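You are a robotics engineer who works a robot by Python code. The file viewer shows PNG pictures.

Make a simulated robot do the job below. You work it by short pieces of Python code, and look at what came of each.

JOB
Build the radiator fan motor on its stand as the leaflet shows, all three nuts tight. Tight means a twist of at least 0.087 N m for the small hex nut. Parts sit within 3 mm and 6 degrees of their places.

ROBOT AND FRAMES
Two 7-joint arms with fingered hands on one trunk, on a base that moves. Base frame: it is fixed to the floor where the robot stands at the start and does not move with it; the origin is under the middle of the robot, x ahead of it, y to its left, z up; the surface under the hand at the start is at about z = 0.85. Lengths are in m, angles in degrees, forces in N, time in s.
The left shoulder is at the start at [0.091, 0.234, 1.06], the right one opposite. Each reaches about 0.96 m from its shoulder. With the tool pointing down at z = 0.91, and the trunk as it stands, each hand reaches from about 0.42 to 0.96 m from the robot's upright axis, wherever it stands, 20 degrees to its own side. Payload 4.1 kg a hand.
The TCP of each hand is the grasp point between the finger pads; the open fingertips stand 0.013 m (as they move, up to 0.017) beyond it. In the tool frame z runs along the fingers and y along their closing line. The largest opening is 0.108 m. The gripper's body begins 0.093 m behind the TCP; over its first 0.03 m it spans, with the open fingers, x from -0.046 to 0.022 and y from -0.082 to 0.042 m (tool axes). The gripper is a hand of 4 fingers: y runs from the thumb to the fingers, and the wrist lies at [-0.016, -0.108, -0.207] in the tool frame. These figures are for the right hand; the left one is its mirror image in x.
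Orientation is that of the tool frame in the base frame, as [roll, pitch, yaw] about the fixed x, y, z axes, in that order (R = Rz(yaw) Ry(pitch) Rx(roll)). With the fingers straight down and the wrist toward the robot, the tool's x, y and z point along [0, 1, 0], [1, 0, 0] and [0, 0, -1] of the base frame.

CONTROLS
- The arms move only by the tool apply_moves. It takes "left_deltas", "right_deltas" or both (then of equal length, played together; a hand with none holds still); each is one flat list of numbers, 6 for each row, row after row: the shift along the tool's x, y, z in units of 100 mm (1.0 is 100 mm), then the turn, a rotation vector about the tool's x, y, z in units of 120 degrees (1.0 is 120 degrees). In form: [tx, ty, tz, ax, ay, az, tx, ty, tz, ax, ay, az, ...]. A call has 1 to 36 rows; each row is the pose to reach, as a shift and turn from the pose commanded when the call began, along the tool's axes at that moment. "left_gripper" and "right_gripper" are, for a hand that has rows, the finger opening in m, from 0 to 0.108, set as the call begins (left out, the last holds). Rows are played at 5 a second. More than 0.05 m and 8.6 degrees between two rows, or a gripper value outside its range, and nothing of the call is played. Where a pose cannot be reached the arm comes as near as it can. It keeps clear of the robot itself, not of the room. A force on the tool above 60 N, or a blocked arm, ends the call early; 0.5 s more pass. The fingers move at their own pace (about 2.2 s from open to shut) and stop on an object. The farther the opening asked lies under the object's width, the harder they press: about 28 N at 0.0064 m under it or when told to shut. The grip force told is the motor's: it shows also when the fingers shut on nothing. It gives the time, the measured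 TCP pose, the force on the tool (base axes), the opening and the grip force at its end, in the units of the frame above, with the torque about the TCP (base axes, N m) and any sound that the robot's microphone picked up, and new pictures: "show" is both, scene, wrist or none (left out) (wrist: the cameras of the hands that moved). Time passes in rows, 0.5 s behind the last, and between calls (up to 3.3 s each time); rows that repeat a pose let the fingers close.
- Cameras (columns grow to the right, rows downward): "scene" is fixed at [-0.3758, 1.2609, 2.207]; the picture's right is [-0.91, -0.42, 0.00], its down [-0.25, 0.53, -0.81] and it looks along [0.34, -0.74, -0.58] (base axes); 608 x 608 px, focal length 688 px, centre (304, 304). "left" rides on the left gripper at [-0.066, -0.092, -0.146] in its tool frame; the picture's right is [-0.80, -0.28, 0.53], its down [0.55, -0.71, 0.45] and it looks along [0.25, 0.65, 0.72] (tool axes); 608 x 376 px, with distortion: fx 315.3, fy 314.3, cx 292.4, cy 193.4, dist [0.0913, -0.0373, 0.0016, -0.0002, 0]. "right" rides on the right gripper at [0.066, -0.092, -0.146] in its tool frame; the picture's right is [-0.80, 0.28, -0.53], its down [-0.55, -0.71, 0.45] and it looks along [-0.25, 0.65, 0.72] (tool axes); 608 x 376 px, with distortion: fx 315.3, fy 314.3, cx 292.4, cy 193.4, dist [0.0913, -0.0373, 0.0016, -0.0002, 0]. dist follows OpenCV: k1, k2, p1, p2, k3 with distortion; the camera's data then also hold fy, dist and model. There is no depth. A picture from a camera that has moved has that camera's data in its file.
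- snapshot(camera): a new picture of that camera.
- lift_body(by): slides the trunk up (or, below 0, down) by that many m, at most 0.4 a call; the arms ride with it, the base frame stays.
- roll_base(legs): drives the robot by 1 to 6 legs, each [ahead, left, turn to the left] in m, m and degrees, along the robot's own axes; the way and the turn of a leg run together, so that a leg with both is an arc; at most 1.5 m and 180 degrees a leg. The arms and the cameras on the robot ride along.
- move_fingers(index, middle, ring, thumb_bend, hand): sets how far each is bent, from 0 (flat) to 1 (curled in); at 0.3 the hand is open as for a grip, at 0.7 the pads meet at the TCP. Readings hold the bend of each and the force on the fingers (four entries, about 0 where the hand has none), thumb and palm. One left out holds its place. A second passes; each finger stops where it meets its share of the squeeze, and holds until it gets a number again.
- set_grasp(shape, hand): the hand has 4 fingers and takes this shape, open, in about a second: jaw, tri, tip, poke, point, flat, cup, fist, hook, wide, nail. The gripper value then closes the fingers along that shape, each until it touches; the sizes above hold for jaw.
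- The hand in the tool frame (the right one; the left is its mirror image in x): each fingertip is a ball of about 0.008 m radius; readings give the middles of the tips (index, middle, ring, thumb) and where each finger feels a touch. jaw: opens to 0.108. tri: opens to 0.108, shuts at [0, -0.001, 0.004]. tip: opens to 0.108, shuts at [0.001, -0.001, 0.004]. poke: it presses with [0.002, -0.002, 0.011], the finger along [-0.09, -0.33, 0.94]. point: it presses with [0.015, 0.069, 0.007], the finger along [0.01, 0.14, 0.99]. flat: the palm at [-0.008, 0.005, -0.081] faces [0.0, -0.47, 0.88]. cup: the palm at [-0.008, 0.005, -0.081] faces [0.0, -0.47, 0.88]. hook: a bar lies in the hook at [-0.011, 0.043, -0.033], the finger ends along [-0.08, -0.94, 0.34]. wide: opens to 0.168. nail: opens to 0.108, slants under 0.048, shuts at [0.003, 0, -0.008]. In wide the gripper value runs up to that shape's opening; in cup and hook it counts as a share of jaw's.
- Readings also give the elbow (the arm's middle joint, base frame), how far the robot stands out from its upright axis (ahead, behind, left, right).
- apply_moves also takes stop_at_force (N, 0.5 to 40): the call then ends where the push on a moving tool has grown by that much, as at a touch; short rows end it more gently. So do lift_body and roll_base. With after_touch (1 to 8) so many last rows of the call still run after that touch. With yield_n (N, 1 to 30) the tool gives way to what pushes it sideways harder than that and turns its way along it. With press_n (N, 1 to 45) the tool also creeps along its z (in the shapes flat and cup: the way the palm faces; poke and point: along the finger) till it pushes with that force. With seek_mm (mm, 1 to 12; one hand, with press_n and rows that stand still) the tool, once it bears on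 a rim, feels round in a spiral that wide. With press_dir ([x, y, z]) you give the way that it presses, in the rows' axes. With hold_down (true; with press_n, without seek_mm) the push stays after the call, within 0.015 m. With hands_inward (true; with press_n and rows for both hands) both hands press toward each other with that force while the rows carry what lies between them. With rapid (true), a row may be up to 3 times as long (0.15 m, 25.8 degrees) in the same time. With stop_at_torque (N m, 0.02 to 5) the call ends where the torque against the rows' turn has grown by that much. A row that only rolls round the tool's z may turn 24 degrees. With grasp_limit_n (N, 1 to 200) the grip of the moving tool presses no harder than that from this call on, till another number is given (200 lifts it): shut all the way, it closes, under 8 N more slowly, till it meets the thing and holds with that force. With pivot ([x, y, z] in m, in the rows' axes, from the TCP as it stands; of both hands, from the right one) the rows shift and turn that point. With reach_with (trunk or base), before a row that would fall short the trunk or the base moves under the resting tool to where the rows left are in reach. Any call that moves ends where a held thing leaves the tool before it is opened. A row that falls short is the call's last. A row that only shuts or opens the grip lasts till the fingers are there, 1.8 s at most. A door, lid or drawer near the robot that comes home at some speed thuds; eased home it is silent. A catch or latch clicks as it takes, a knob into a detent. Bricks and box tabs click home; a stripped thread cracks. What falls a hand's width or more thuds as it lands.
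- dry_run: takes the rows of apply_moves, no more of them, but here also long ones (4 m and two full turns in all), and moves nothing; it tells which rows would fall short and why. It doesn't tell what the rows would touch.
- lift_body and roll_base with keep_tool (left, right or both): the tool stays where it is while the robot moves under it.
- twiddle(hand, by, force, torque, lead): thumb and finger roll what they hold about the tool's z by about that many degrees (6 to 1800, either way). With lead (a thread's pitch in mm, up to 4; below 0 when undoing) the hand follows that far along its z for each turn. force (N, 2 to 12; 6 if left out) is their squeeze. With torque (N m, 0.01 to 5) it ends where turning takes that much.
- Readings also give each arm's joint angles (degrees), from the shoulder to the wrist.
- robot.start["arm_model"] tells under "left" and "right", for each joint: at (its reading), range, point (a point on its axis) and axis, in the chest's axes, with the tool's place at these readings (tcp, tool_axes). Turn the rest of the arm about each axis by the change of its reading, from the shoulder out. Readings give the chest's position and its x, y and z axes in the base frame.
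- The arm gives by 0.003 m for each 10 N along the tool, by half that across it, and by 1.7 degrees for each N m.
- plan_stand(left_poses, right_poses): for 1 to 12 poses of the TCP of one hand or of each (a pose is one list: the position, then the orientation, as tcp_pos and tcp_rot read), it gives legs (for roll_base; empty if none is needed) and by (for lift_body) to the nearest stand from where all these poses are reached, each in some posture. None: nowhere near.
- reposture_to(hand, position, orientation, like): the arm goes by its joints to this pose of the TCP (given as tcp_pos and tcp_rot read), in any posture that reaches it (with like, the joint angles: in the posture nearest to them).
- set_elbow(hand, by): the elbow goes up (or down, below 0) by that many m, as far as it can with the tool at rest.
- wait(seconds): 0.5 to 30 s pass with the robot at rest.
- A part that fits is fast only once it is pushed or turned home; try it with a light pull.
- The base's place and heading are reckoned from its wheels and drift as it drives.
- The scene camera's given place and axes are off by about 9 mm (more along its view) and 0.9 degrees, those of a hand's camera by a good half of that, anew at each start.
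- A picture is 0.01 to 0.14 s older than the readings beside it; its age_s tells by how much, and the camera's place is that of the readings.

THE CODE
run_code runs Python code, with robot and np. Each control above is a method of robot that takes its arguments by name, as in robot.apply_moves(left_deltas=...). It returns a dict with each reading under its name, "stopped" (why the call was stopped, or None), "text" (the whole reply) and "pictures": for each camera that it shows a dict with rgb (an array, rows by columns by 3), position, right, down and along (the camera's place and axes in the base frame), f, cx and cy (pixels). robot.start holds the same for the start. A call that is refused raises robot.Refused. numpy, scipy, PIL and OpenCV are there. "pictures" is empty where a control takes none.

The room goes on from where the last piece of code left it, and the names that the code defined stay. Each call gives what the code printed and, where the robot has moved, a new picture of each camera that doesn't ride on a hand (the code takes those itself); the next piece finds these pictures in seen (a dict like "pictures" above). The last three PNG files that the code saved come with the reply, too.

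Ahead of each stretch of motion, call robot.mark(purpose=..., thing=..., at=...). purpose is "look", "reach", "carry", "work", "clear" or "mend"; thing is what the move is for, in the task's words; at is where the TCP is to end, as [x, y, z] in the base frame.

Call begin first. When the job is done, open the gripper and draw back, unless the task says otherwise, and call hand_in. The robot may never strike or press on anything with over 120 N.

Request:
begin()

```text
The code runs in /workdir/runs/start0.
time_s: 0.0
left_tcp_pos: [0.6136, 0.2774, 1.1379]
left_tcp_rot: [-179.9, 0.0, 89.9]
left_force: [-0.4, -0.1, -0.1]
left_wrist_torque: [0.01, 0.0, -0.02]
left_opening: 0.1077
left_gripper_force: 0.0
left_shape: jaw
left_bend: [0.3, 0.3, 0.3, 0.3]
left_finger forces: [0.1, 0.0, 0.0, 0.0, 0.1, 0.0]
left_fingertips: [[-0.0091, 0.061, 0.0042], [0.0104, 0.0625, 0.0038], [0.0284, 0.0618, 0.0], [0.0065, -0.0607, 0.0017]]
left_joint angles: [77.3, 63.3, -26.0, 113.1, 75.5, -111.0, 56.0]
left_elbow: [0.3679, 0.4962, 1.1069]
right_tcp_pos: [0.5768, -0.2503, 1.0562]
right_tcp_rot: [-179.9, 0.1, 90.0]
right_force: [0.3, -0.4, 0.3]
right_wrist_torque: [0.01, -0.01, -0.01]
right_opening: 0.1077
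right_gripper_force: 0.0
right_shape: jaw
right_bend: [0.3, 0.3, 0.3, 0.3]
right_finger forces: [0.0, 0.0, 0.1, 0.0, 0.1, 0.0]
right_fingertips: [[0.0084, 0.0612, 0.0046], [-0.0098, 0.0619, 0.0039], [-0.0279, 0.0623, -0.0003], [-0.0071, -0.061, 0.0021]]
right_joint angles: [79.8, 74.3, -40.6, 106.4, -100.9, 93.6, -131.9]
right_elbow: [0.3168, -0.5375, 1.1355]
trunk travel left (down, up): [-0.55, 0.39]
robot x, y, heading: [0.0015, -0.0025, 0.3]
stands out: [0.696, 0.289, 0.581, 0.614]
chest position: [0.0038, 0.0003, 1.0429]
chest axes: [[1.0, 0.0, -0.0041], [0.0, 1.0, 0.0001], [0.0041, -0.0001, 1.0]]
at 0 s; pictures: scene
```

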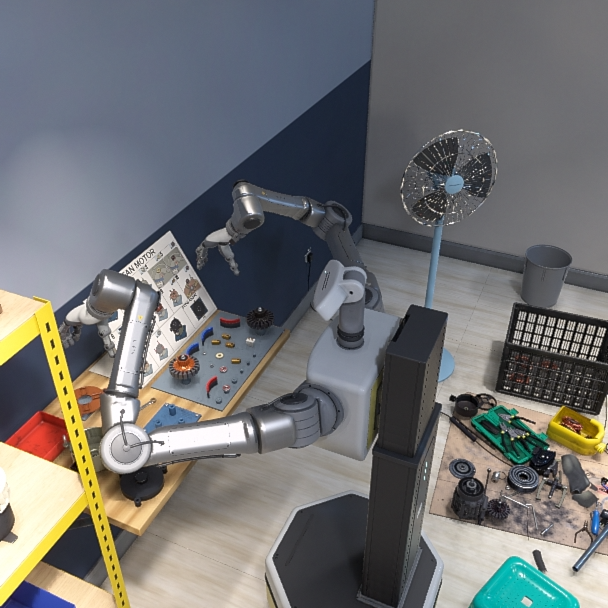

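```python
import numpy as np, cv2
from PIL import Image
print(robot.start.keys())
print(robot.start['arm_model'])
def save(p,name,scale=1):
    im=Image.fromarray(p['rgb'])
    if scale!=1: im=im.resize((int(im.width*scale),int(im.height*scale)),Image.LANCZOS)
    im.save(name)
P={}
for c in ['scene','left','right']:
    r=robot.snapshot(camera=c)
    print(r.keys())
    p=r['pictures'][c]; P[c]=p
    print({k:v for k,v in p.items() if k!='rgb'})
save(P['left'],'l.png',2); save(P['right'],'r.png',2)
Image.fromarray(P['scene']['rgb'][220:540,0:320]).resize((1280,1280),Image.LANCZOS).save('s.png')
```

```text
dict_keys(['stopped', 'text', 'time_s', 'left_tcp_pos', 'left_tcp_rot', 'left_force', 'left_wrist_torque', 'left_opening', 'left_gripper_force', 'left_shape', 'left_bend', 'left_finger forces', 'left_fingertips', 'left_joint angles', 'left_elbow', 'right_tcp_pos', 'right_tcp_rot', 'right_force', 'right_wrist_torque', 'right_opening', 'right_gripper_force', 'right_shape', 'right_bend', 'right_finger forces', 'right_fingertips', 'right_joint angles', 'right_elbow', 'trunk travel left (down, up)', 'robot x, y, heading', 'stands out', 'chest position', 'chest axes', 'pictures', 'arm_model'])
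{'left': {'at': [77.27, 63.31, -25.98, 113.12, 75.52, -110.95, 56.01], 'range': [[-66.0, 170.0], [-23.0, 147.0], [-147.0, 147.0], [2.0, 144.0], [-164.0, 164.0], [-115.0, 115.0], [-172.0, 172.0]], 'point': [[0.0657, 0.1658, 0.0006], [0.0869, 0.2344, 0.0168], [0.1645, 0.3186, 0.0248], [0.3615, 0.4986, 0.0651], [0.4082, 0.4316, 0.1391], [0.4955, 0.2942, 0.3069], [0.5289, 0.2942, 0.2632]], 'axis': [[0.0012, -0.9554, -0.2954], [0.2166, -0.2882, 0.9328], [-0.6758, -0.7338, -0.0698], [0.5385, -0.4268, -0.7266], [-0.1975, 0.7743, -0.6012], [-0.6585, -0.5591, -0.5037], [-0.6075, -0.0001, 0.7943]], 'slides': [False, False, False, False, False, False, False], 'tcp': [0.6052, 0.278, 0.1007], 'tool_axes': [[0.0, 1.0, 0.0001], [1.0, 0.0, 0.0072], [0.0072, 0.0001, -1.0]]}, 'right': {'at': [79.78, 74.28, -40.56, 106.41, -100.9, 93.57, -131.89], 'range': [[-66.0, 170.0], [-23.0, 147.0], [-147.0, 147.0], [2.0, 144.0], [-164.0, 164.0], [-115.0, 115.0], [-172.0, 172.0]], 'point': [[0.0657, -0.1656, 0.0006], [0.0871, -0.2339, 0.0178], [0.1484, -0.3292, 0.036], [0.3127, -0.5351, 0.0948], [0.3867, -0.4771, 0.1522], [0.4586, -0.2668, 0.2247], [0.492, -0.2668, 0.181]], 'axis': [[-0.0012, -0.9553, 0.2956], [-0.1736, -0.2909, -0.9409], [0.534, -0.8306, 0.1583], [-0.5158, -0.1717, 0.8393], [0.4918, 0.7429, 0.4542], [-0.5913, 0.6678, -0.4521], [0.6073, -0.0002, -0.7945]], 'slides': [False, False, False, False, False, False, False], 'tcp': [0.5682, -0.2506, 0.0185], 'tool_axes': [[0.0002, 1.0, -0.0001], [1.0, -0.0002, 0.0068], [0.0068, -0.0001, -1.0]]}}
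dict_keys(['stopped', 'text', 'taken', 'pictures'])
{'position': array([-0.3758,  1.2609,  2.207 ]), 'right': array([-0.9054, -0.4245,  0.    ]), 'down': array([-0.2475,  0.5278, -0.8125]), 'along': array([ 0.3449, -0.7357, -0.5829]), 'f': 688.3, 'cx': 304.0, 'cy': 304.0, 'age_s': 0.051}
dict_keys(['stopped', 'text', 'taken', 'pictures'])
{'position': array([0.5218, 0.213 , 1.2846]), 'right': array([-0.2825, -0.7985, -0.5316]), 'down': array([-0.707 ,  0.5479, -0.4473]), 'along': array([ 0.6484,  0.2494, -0.7193]), 'f': 315.3, 'cx': 292.4, 'cy': 193.4, 'fy': 314.3, 'dist': array([ 0.0913, -0.0373,  0.0016, -0.0002,  0.    ]), 'model': 'radial', 'age_s': 0.048}
dict_keys(['stopped', 'text', 'taken', 'pictures'])
{'position': array([ 0.4851, -0.1858,  1.2037]), 'right': array([ 0.2845, -0.7973,  0.5323]), 'down': array([-0.7059, -0.5498, -0.4465]), 'along': array([ 0.6487, -0.2488, -0.7192]), 'f': 315.3, 'cx': 292.4, 'cy': 193.4, 'fy': 314.3, 'dist': array([ 0.0913, -0.0373,  0.0016, -0.0002,  0.    ]), 'model': 'radial', 'age_s': 0.045}
at 0 s; pictures: l.png, r.png, s.png
```

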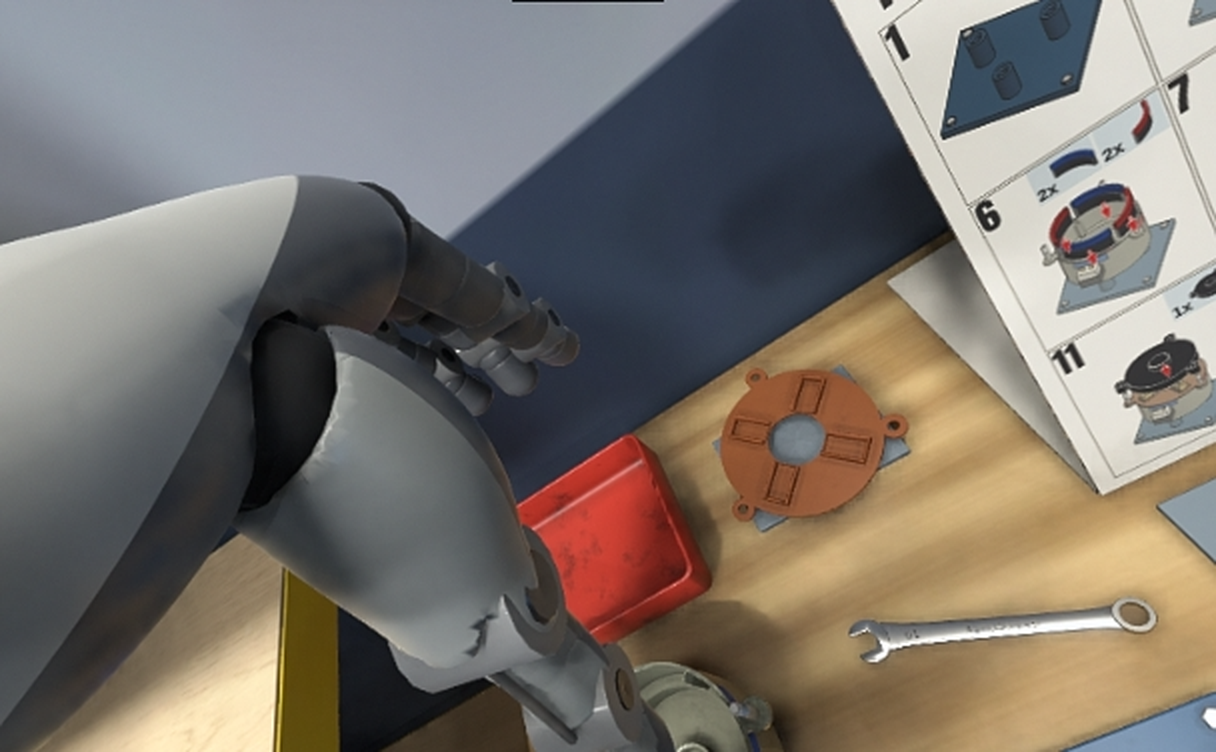

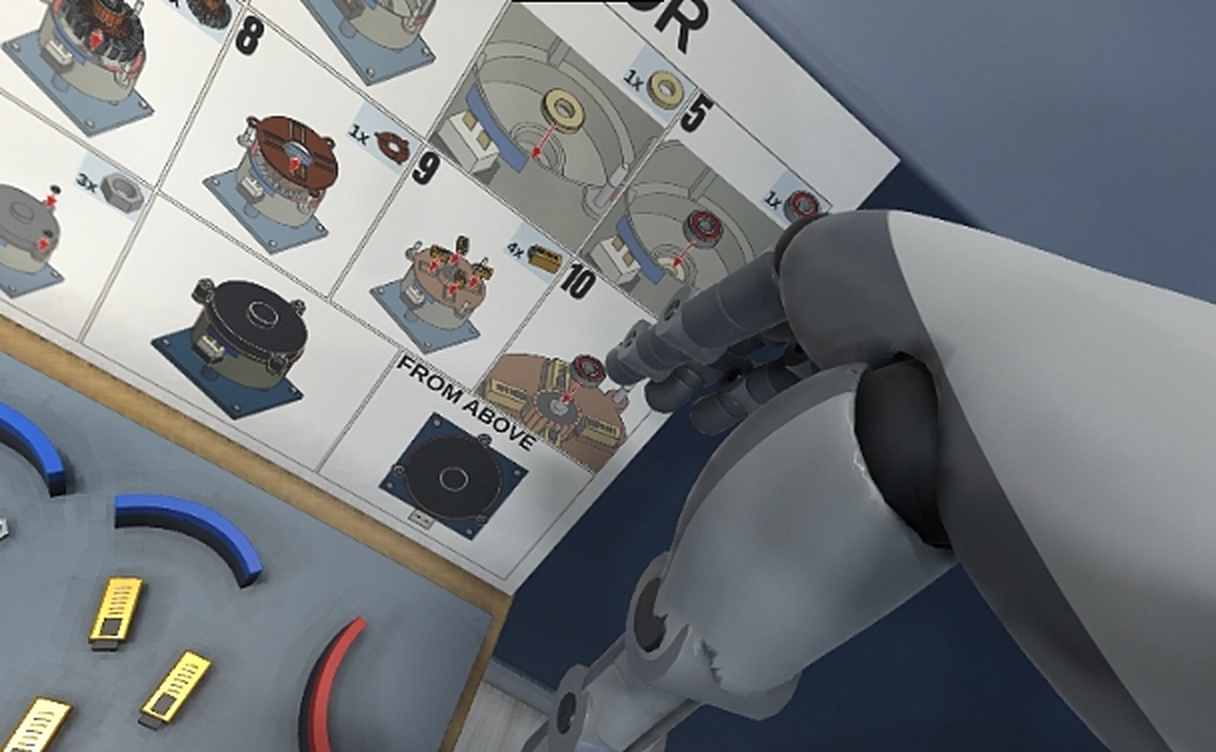

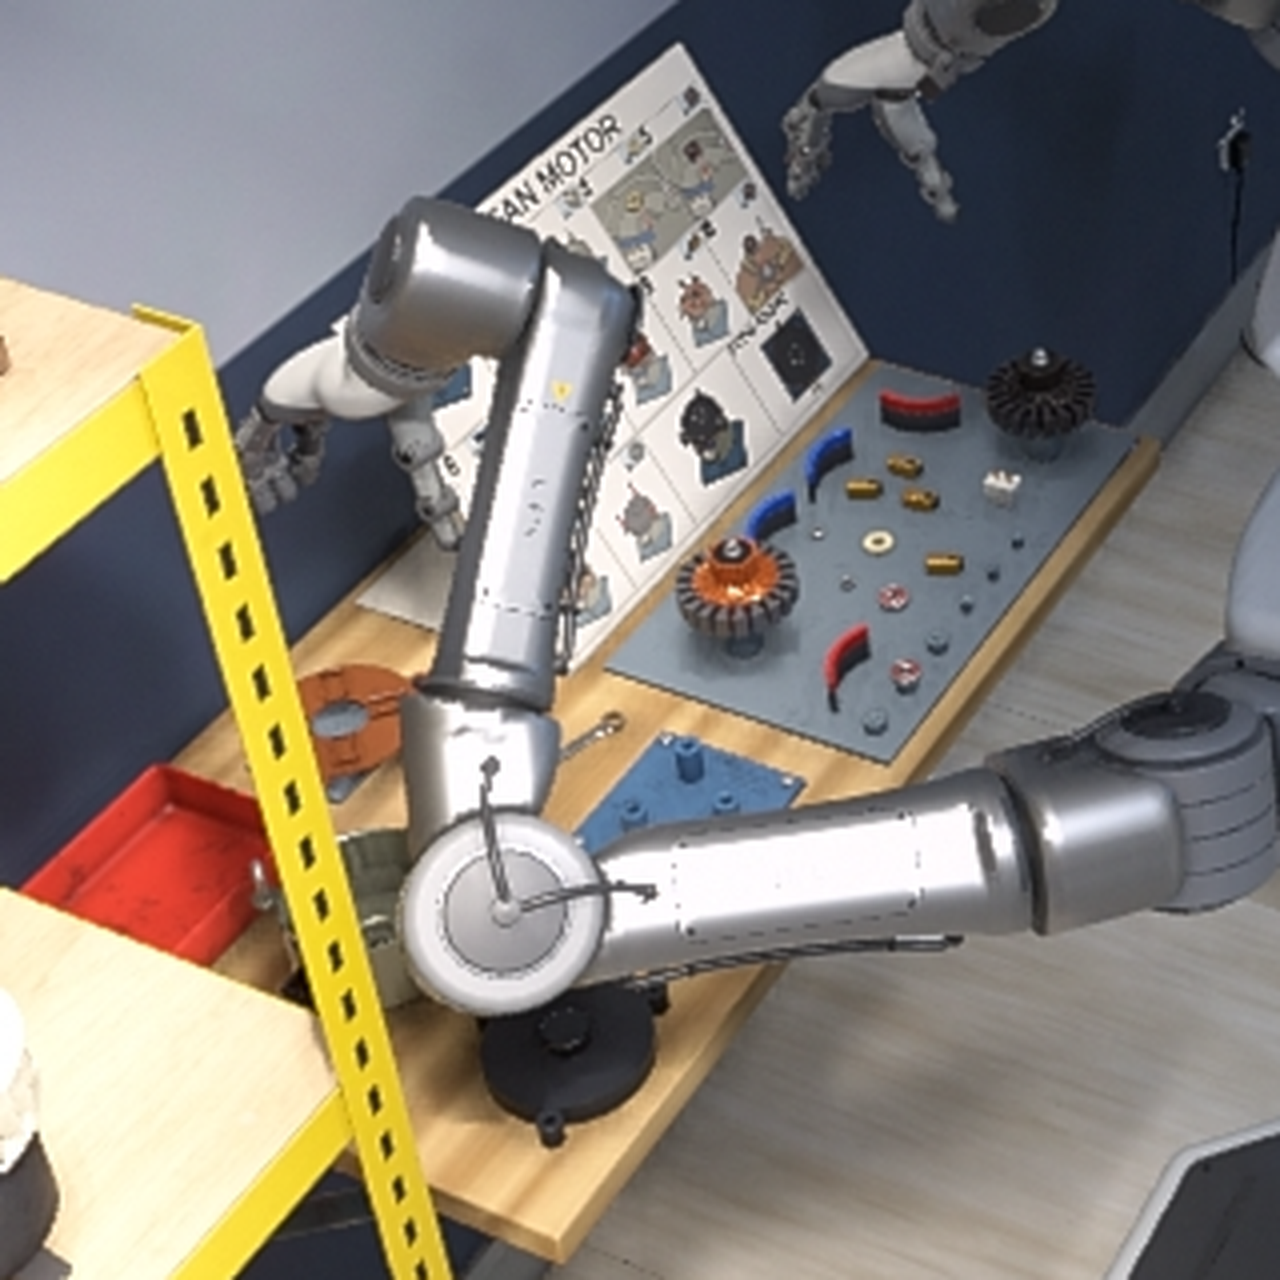

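```python
from scipy.spatial.transform import Rotation as Rot
import pickle, os
def camR(p): return np.stack([p['right'],p['down'],p['along']],1)
def camK(p): return np.array([[p['f'],0,p['cx']],[0,p.get('fy',p['f']),p['cy']],[0,0,1.]])
def camD(p): return np.array(p.get('dist',np.zeros(5)),float)
def proj(p,X):
    X=np.atleast_2d(np.array(X,float)); c=(X-p['position'])@camR(p)
    x=c[:,0]/c[:,2]; y=c[:,1]/c[:,2]; k1,k2,p1,p2,k3=camD(p); r2=x*x+y*y
    r2c=np.minimum(r2,2.2)
    rad=1+k1*r2c+k2*r2c**2+k3*r2c**3
    xd=x*rad+2*p1*x*y+p2*(r2+2*x*x); yd=y*rad+p1*(r2+2*y*y)+2*p2*x*y
    K=camK(p); uv=np.stack([K[0,0]*xd+K[0,2],K[1,1]*yd+K[1,2]],1)
    uv[c[:,2]<=0]=-1e4
    return uv
def ray(p,uv):
    uv=np.array(uv,float).reshape(-1,1,2)
    n=cv2.undistortPointsIter(uv,camK(p),camD(p),None,None,(cv2.TERM_CRITERIA_COUNT|cv2.TERM_CRITERIA_EPS,50,1e-9)).reshape(-1,2)
    d=np.c_[n,np.ones(len(n))]@camR(p).T
    return d/np.linalg.norm(d,axis=1,keepdims=True)
def onz(p,uv,z):
    d=ray(p,uv); t=(z-p['position'][2])/d[:,2]
    return p['position']+d*t[:,None]
def tri(obs):
    A=np.zeros((3,3));b=np.zeros(3)
    for p,uv in obs:
        d=ray(p,uv)[0]; M=np.eye(3)-np.outer(d,d); A+=M; b+=M@p['position']
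    X=np.linalg.solve(A,b)
    return X,[np.round(proj(p,X)[0]-uv,1) for p,uv in obs]
def top(p,xr,yr,z,res=0.001,grid=0.05,name=None):
    # picture up = +x, picture left = +y
    xs=np.arange(xr[1],xr[0],-res); ys=np.arange(yr[1],yr[0],-res)
    Y,X=np.meshgrid(ys,xs)
    uv=proj(p,np.c_[X.ravel(),Y.ravel(),np.full(X.size,z)]).reshape(len(xs),len(ys),2).astype(np.float32)
    im=cv2.remap(np.ascontiguousarray(p['rgb']),uv[...,0],uv[...,1],cv2.INTER_CUBIC)
    if grid:
        ov=im.copy()
        for x in np.arange(np.ceil(xr[0]/grid)*grid,xr[1],grid):
            r=int(round((xr[1]-x)/res)); cv2.line(ov,(0,r),(im.shape[1],r),(0,255,0),1); cv2.putText(im,'%.3f'%x,(2,r-2),0,0.4,(255,255,0),1);cv2.putText(ov,'%.3f'%x,(2,r-2),0,0.4,(255,255,0),1)
        for y in np.arange(np.ceil(yr[0]/grid)*grid,yr[1],grid):
            c=int(round((yr[1]-y)/res)); cv2.line(ov,(c,0),(c,im.shape[0]),(0,255,0),1); cv2.putText(im,'%.3f'%y,(c+2,12),0,0.4,(255,255,0),1);cv2.putText(ov,'%.3f'%y,(c+2,12),0,0.4,(255,255,0),1)
        im=cv2.addWeighted(im,0.75,ov,0.25,0)
    if name: Image.fromarray(im).save(name)
    return im
def crop(p,box,scale,name=None,tick=10):
    x0,y0,x1,y1=box
    M=np.array([[scale,0,-x0*scale],[0,scale,-y0*scale]],float)
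    im=cv2.warpAffine(np.ascontiguousarray(p['rgb']),M,(int((x1-x0)*scale),int((y1-y0)*scale)),flags=cv2.INTER_CUBIC)
    if tick:
        for x in range(int(np.ceil(x0/tick)*tick),int(x1),tick):
            c=int((x-x0)*scale); cv2.line(im,(c,0),(c,6),(0,255,0),1); cv2.putText(im,str(x),(c+2,16),0,0.35,(0,255,0),1)
        for y in range(int(np.ceil(y0/tick)*tick),int(y1),tick):
            c=int((y-y0)*scale); cv2.line(im,(0,c),(6,c),(0,255,0),1); cv2.putText(im,str(y),(8,c+4),0,0.35,(0,255,0),1)
    if name: Image.fromarray(im).save(name)
    return im
def avgsnap(c,n=4):
    ps=[robot.snapshot(camera=c)['pictures'][c] for i in range(n)]
    p=dict(ps[-1]); p['rgb']=np.mean([q['rgb'].astype(float) for q in ps],0).round().astype(np.uint8)
    return p
P0={c:avgsnap(c,6) for c in ['scene','left','right']}
top(P0['scene'],(0.25,0.95),(-0.55,0.65),0.85,name='a.png')
top(P0['left'],(0.25,0.95),(-0.55,0.65),0.85,name='b.png')
top(P0['right'],(0.25,0.95),(-0.55,0.65),0.85,name='c.png')
```

```text
at 0 s; pictures: a.png, b.png, c.png
```

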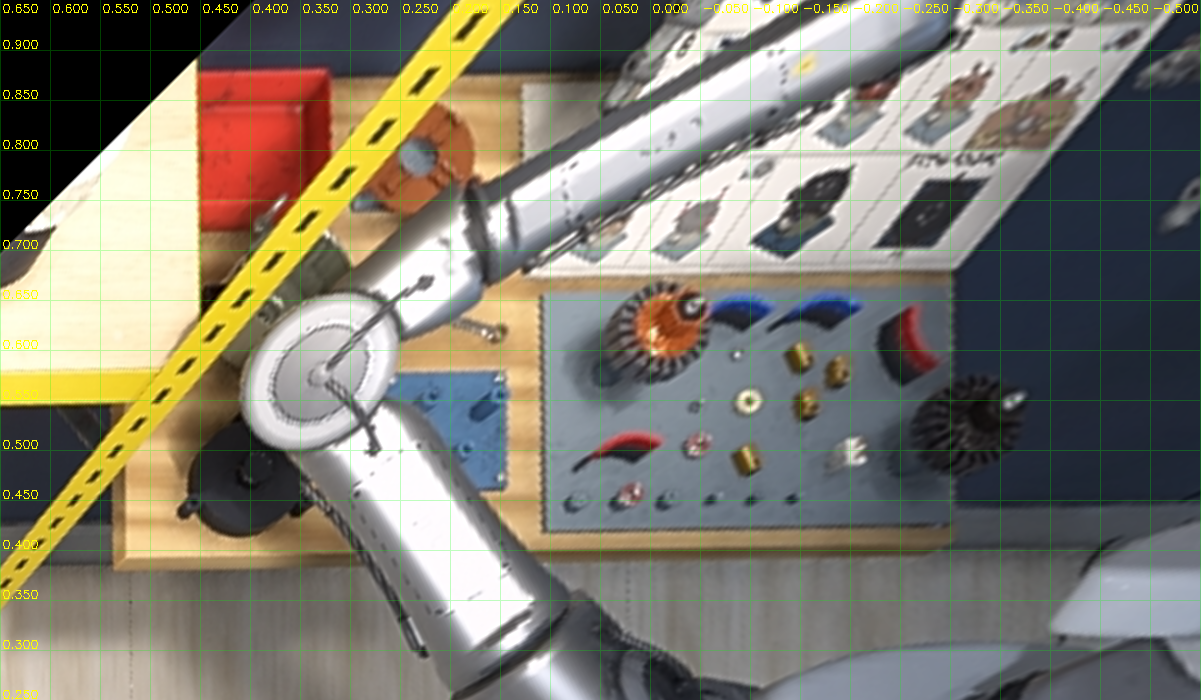

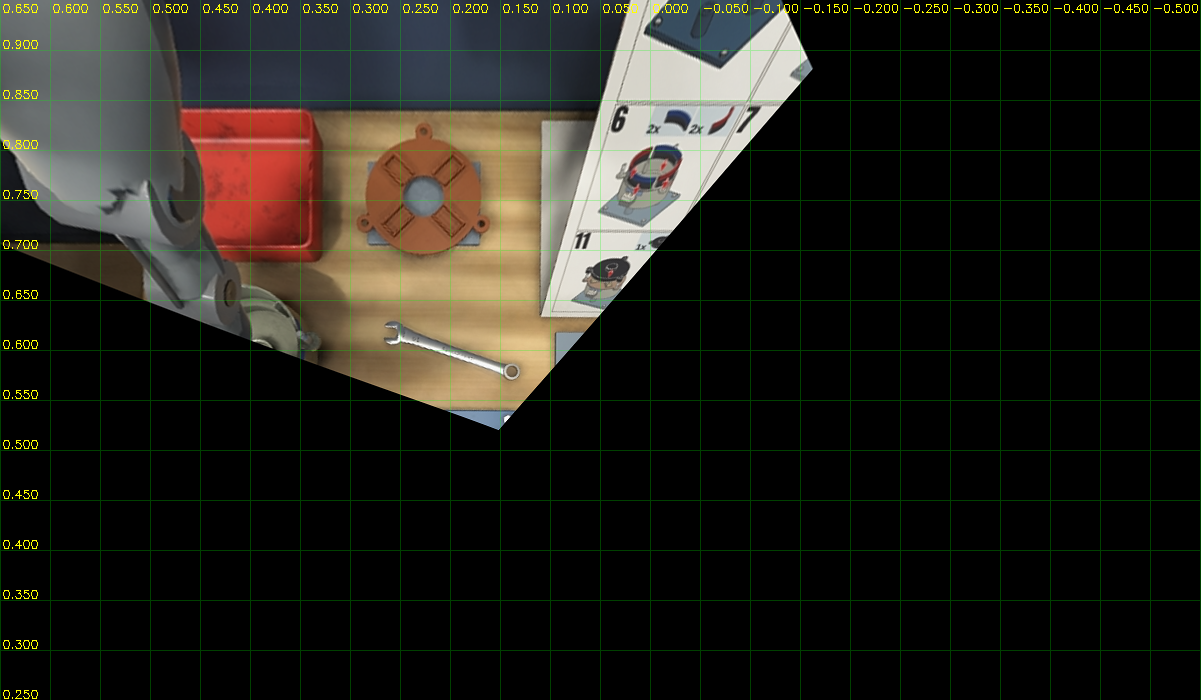

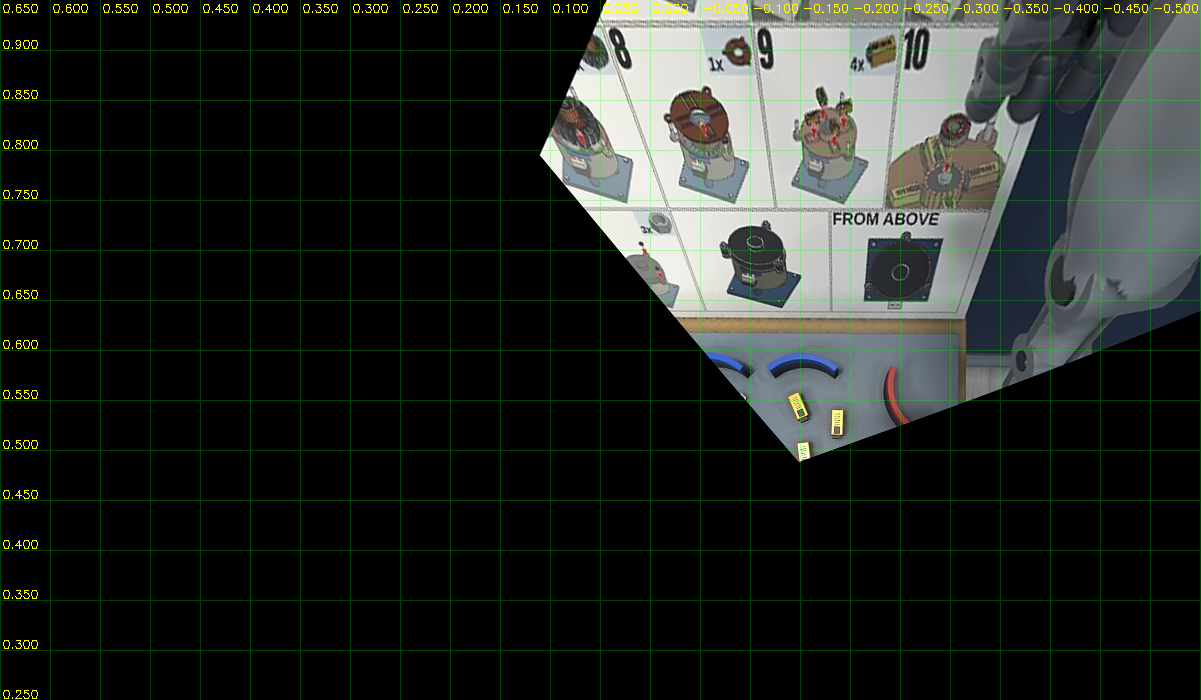

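```python
def planeview(p,O,U,V,w,h,res=0.0004,name=None):
    us=np.arange(0,w,res); vs=np.arange(0,h,res)
    UU,VV=np.meshgrid(us,vs)
    X=np.array(O)+UU.ravel()[:,None]*np.array(U)+VV.ravel()[:,None]*np.array(V)
    uv=proj(p,X).reshape(len(vs),len(us),2).astype(np.float32)
    im=cv2.remap(np.ascontiguousarray(p['rgb']),uv[...,0],uv[...,1],cv2.INTER_CUBIC)
    if name: Image.fromarray(im).save(name)
    return im
# leaflet plane: bottom edge x=.633; right edge y=-0.315
d=ray(P0['right'],(450,80))[0]; pp=P0['right']['position']; t=(-0.315-pp[1])/d[1]; TR=pp+t*d; print(TR)
BR=onz(P0['right'],(255,297),0.85)[0]; print(BR)
up=TR-BR; up[1]=0; H=np.linalg.norm(up); up/=H; print(H,up)
LO=np.array([BR[0],0.115,0.85])+up*(H+0.005)
a=planeview(P0['left'],LO,[0,-1,0],-up,0.44,H+0.01,0.0003,'a.png')
b=planeview(P0['right'],LO,[0,-1,0],-up,0.44,H+0.01,0.0003,'b.png')
```

```text
[ 0.78682018 -0.315       1.11546012]
[ 0.63216191 -0.31338078  0.85      ]
0.30722672126645584 [0.50340112 0.         0.86405284]
at 0 s; pictures: a.png, b.png
```

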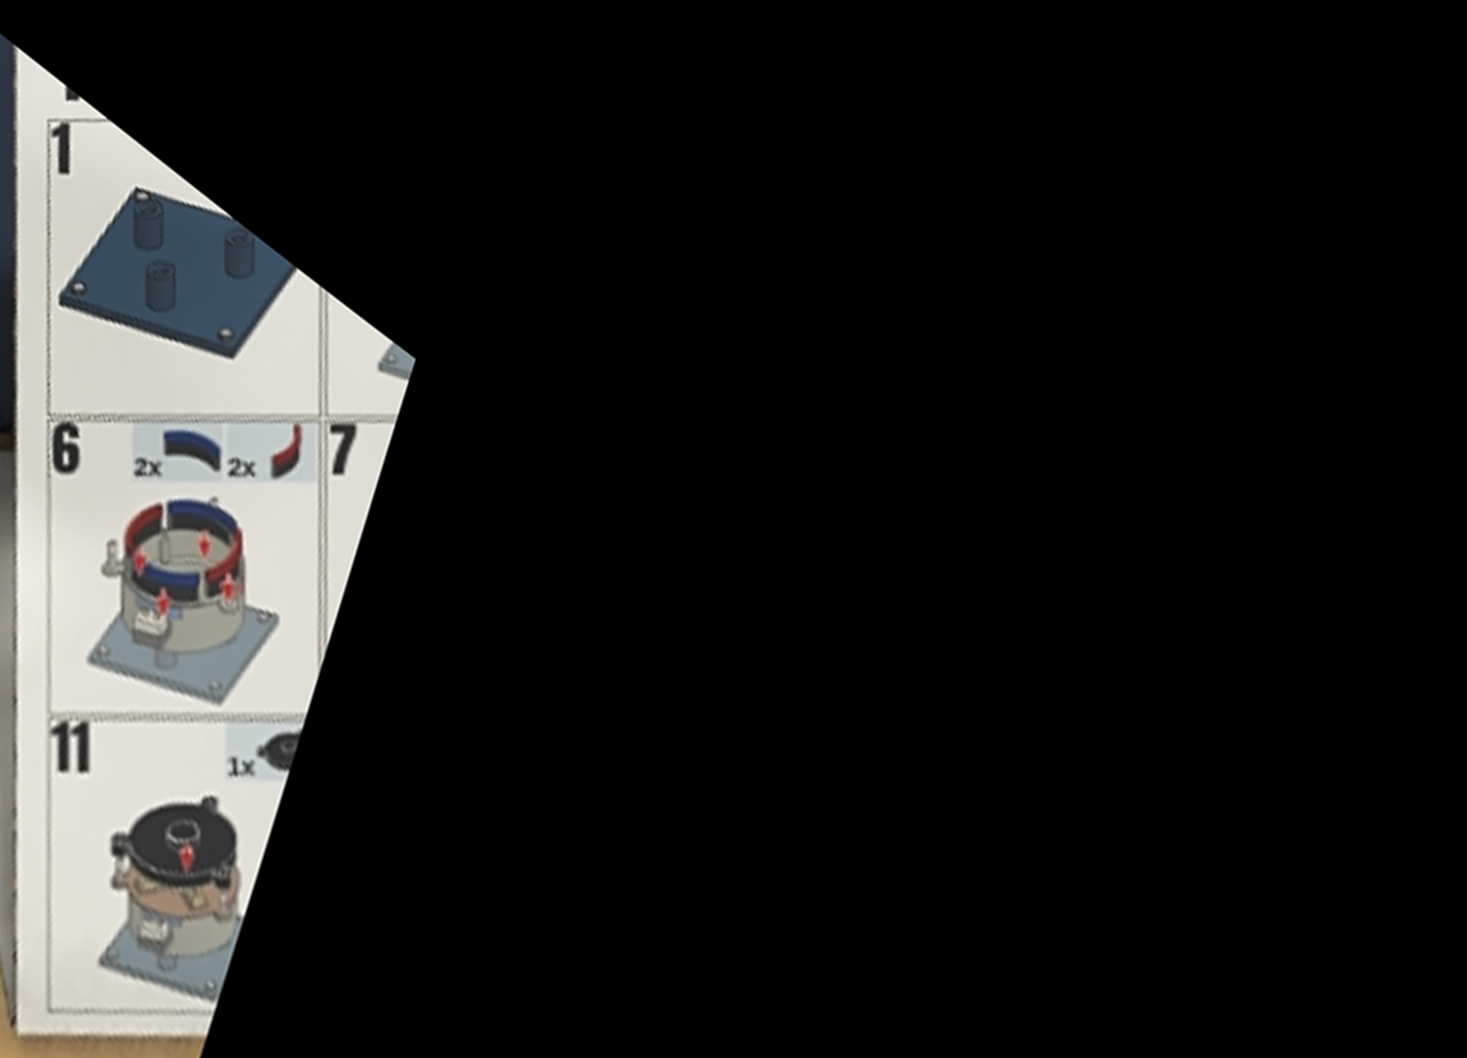

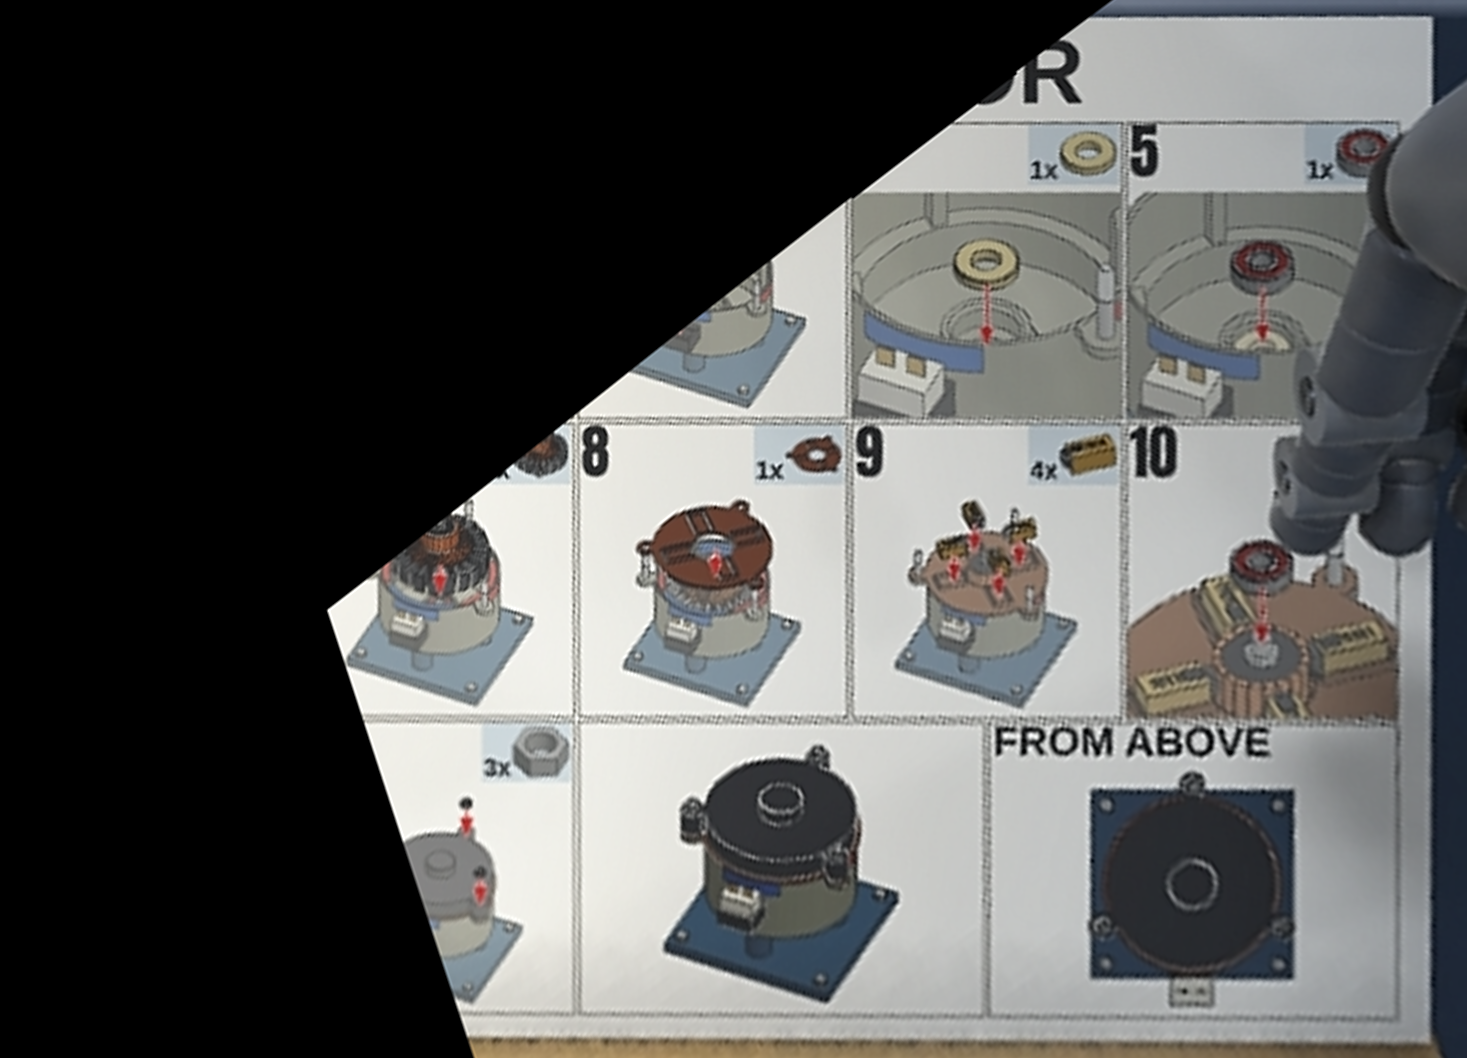

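```python
from scipy.spatial.transform import Slerp
R0=np.array([[0,1,0],[1,0,0],[0,0,-1.]])
def Rz(a): return Rot.from_euler('z',a,degrees=True).as_matrix()
def Ry(a): return Rot.from_euler('y',a,degrees=True).as_matrix()
def Rx(a): return Rot.from_euler('x',a,degrees=True).as_matrix()
def ori(psi=0,pitch=0,roll=0):
    # pitch>0: fingers swing forward (away from wrist side); roll>0: fingers swing to the left
    return Rz(psi)@Ry(-pitch)@Rx(roll)@R0
def rpy2R(r): return Rot.from_euler('xyz',r,degrees=True).as_matrix()
def R2rpy(R): return Rot.from_matrix(R).as_euler('xyz',degrees=True)
S={'r':robot.start}
def meas(h,r=None):
    r=r or S['r']; return np.array(r[h+'_tcp_pos'],float),rpy2R(r[h+'_tcp_rot'])
CMD={h:meas(h) for h in ['left','right']}
def rel(h,poses,base=None):
    p0,Rr=base or CMD[h]; out=[]
    for p,R in poses:
        out+=list(Rr.T@(np.array(p)-p0)/0.1)+list(Rot.from_matrix(Rr.T@R).as_rotvec(degrees=True)/120)
    return [float(v) for v in out]
def dry(h,poses):
    r=robot.dry_run(**{h+'_deltas':rel(h,poses)}); return r['text']
AM=robot.start['arm_model']
def chest(r=None):
    r=r or S['r']; return np.array(r['chest position']),np.array(r['chest axes']).T
def fk(h,q,full=False):
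    m=AM[h]; R=np.eye(3); t=np.zeros(3); pts=[];axs=[]
    for i in range(7):
        a=np.array(m['axis'][i]); a=a/np.linalg.norm(a); c=np.array(m['point'][i])
        pts.append(R@c+t); axs.append(R@a)
        Ri=Rot.from_rotvec(a*np.radians(q[i]-m['at'][i])).as_matrix()
        t=R@(c-Ri@c)+t; R=R@Ri
    cp,cR=chest()
    p=cR@(R@np.array(m['tcp'])+t)+cp; RR=cR@R@np.array(m['tool_axes']).T
    if full: return p,RR,np.array(pts)@cR.T+cp,np.array(axs)@cR.T
    return p,RR
for h in ['left','right']:
    p,R=fk(h,robot.start[h+'_joint angles']); print(p,R2rpy(R))
print(dry('right',[((0.5,-0.1,1.1),ori(0,15))]))
for pos in [(0.41,0.01,0.87),(0.41,-0.15,0.87),(0.46,-0.2,0.87),(0.48,0.2,0.9)]:
  for psi in [-60,0,60,120]:
    print(pos,psi,dry('right',[(pos,ori(psi))]))
```

```text
[0.60942034 0.27840388 1.14124958] [ 1.79832283e+02 -5.51360885e-02  9.00268144e+01]
[ 0.57204005 -0.25058792  1.05896318] [1.79875346e+02 4.36532487e-02 8.99554705e+01]
every row is in reach
right fingertips at the last pose, as now bent (base frame): [[0.559, -0.092, 1.113], [0.56, -0.111, 1.114], [0.559, -0.129, 1.117], [0.44, -0.107, 1.083]]
(0.41, 0.01, 0.87) -60 every row is in reach
right fingertips at the last pose, as now bent (base frame): [[0.447, -0.038, 0.867], [0.432, -0.049, 0.867], [0.416, -0.058, 0.871], [0.373, 0.059, 0.869]]
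(0.41, 0.01, 0.87) 0 every row is in reach
right fingertips at the last pose, as now bent (base frame): [[0.47, 0.019, 0.868], [0.471, 0.0, 0.868], [0.471, -0.018, 0.871], [0.348, 0.003, 0.869]]
(0.41, 0.01, 0.87) 60 every row is in reach
right fingertips at the last pose, as now bent (base frame): [[0.432, 0.067, 0.868], [0.449, 0.059, 0.868], [0.464, 0.05, 0.872], [0.385, -0.046, 0.869]]
(0.41, 0.01, 0.87) 120 right hand would fall short: row 1 (row 1: joint 7 at its end (1 is at the shoulder); short by 0.189 m and 63.0 degrees; another posture of the arm reaches the last pose; with reach_with the robot looks for a place from which the rows are in reach)
right fingertips at the last pose, as now bent (base frame): [[0.371, 0.058, 0.867], [0.387, 0.069, 0.868], [0.402, 0.078, 0.872], [0.446, -0.039, 0.869]]
(0.41, -0.15, 0.87) -60 every row is in reach
right fingertips at the last pose, as now bent (base frame): [[0.447, -0.198, 0.867], [0.431, -0.209, 0.867], [0.416, -0.218, 0.871], [0.373, -0.101, 0.869]]
(0.41, -0.15, 0.87) 0 right hand would fall short: row 1 (row 1: joint 4 at its end (1 is at the shoulder); short by 0.007 m and 0.0 degrees; the last pose is in reach with the trunk moved by -0.05 m; with reach_with the robot looks for a place from which the rows are in reach)
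right fingertips at the last pose, as now bent (base frame): [[0.47, -0.141, 0.867], [0.471, -0.16, 0.867], [0.471, -0.178, 0.871], [0.348, -0.157, 0.869]]
(0.41, -0.15, 0.87) 60 every row is in reach
right fingertips at the last pose, as now bent (base frame): [[0.432, -0.093, 0.867], [0.449, -0.101, 0.867], [0.464, -0.11, 0.871], [0.385, -0.206, 0.869]]
(0.41, -0.15, 0.87) 120 right hand would fall short: row 1 (row 1: joint 7 at its end (1 is at the shoulder); short by 0.168 m and 75.0 degrees; another posture of the arm reaches the last pose; with reach_with the robot looks for a place from which the rows are in reach)
right fingertips at the last pose, as now bent (base frame): [[0.371, -0.102, 0.867], [0.387, -0.091, 0.867], [0.402, -0.082, 0.871], [0.446, -0.199, 0.869]]
(0.46, -0.2, 0.87) -60 every row is in reach
right fingertips at the last pose, as now bent (base frame): [[0.497, -0.248, 0.867], [0.481, -0.259, 0.867], [0.466, -0.268, 0.871], [0.423, -0.151, 0.869]]
(0.46, -0.2, 0.87) 0 every row is in reach
right fingertips at the last pose, as now bent (base frame): [[0.52, -0.191, 0.867], [0.521, -0.21, 0.867], [0.521, -0.228, 0.871], [0.398, -0.207, 0.869]]
(0.46, -0.2, 0.87) 60 right hand would fall short: row 1 (row 1: joint 7 at its end (1 is at the shoulder); short by 0.043 m and 13.0 degrees; another posture of the arm reaches the last pose; with reach_with the robot looks for a place from which the rows are in reach)
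right fingertips at the last pose, as now bent (base frame): [[0.482, -0.143, 0.867], [0.499, -0.151, 0.867], [0.514, -0.16, 0.871], [0.435, -0.256, 0.869]]
(0.46, -0.2, 0.87) 120 right hand would fall short: row 1 (row 1: joint 7 at its end (1 is at the shoulder); short by 0.15 m and 80.0 degrees; another posture of the arm reaches the last pose; with reach_with the robot looks for a place from which the rows are in reach)
right fingertips at the last pose, as now bent (base frame): [[0.421, -0.152, 0.867], [0.437, -0.141, 0.867], [0.452, -0.132, 0.871], [0.496, -0.249, 0.869]]
(0.48, 0.2, 0.9) -60 every row is in reach
right fingertips at the last pose, as now bent (base frame): [[0.518, 0.152, 0.898], [0.502, 0.141, 0.898], [0.486, 0.132, 0.902], [0.443, 0.249, 0.9]]
(0.48, 0.2, 0.9) 0 every row is in reach
right fingertips at the last pose, as now bent (base frame): [[0.54, 0.209, 0.898], [0.541, 0.19, 0.898], [0.541, 0.172, 0.902], [0.418, 0.193, 0.9]]
(0.48, 0.2, 0.9) 60 every row is in reach
right fingertips at the last pose, as now bent (base frame): [[0.502, 0.257, 0.898], [0.519, 0.249, 0.898], [0.534, 0.24, 0.902], [0.455, 0.144, 0.9]]
(0.48, 0.2, 0.9) 120 right hand would fall short: row 1 (row 1: joint 7 at its end (1 is at the shoulder); short by 0.226 m and 55.0 degrees; another posture of the arm reaches the last pose; with reach_with the robot looks for a place from which the rows are in reach)
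right fingertips at the last pose, as now bent (base frame): [[0.441, 0.248, 0.898], [0.457, 0.259, 0.898], [0.472, 0.268, 0.902], [0.516, 0.151, 0.9]]
at 0 s; pictures: scene
```

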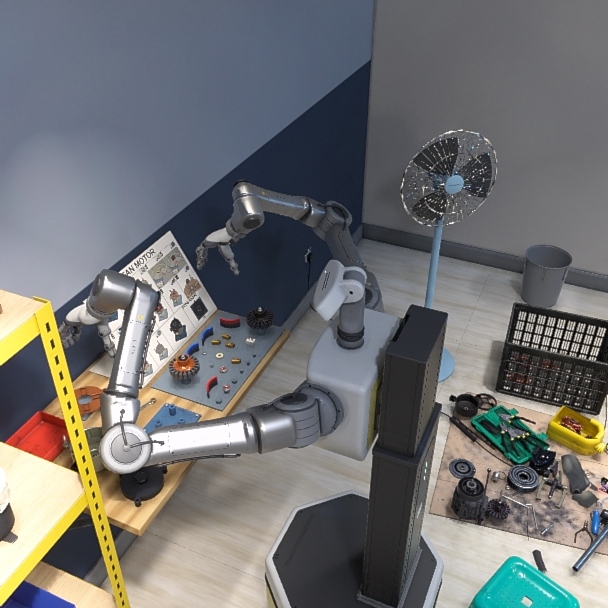

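```python
crop(P0['scene'],(0,280,200,608),4,'a.png',20)
crop(P0['left'],(0,230,300,376),4,'b.png',20)
crop(P0['scene'],(130,290,310,440),7,'c.png',10)
```

```text
at 0 s; pictures: a.png, b.png, c.png
```

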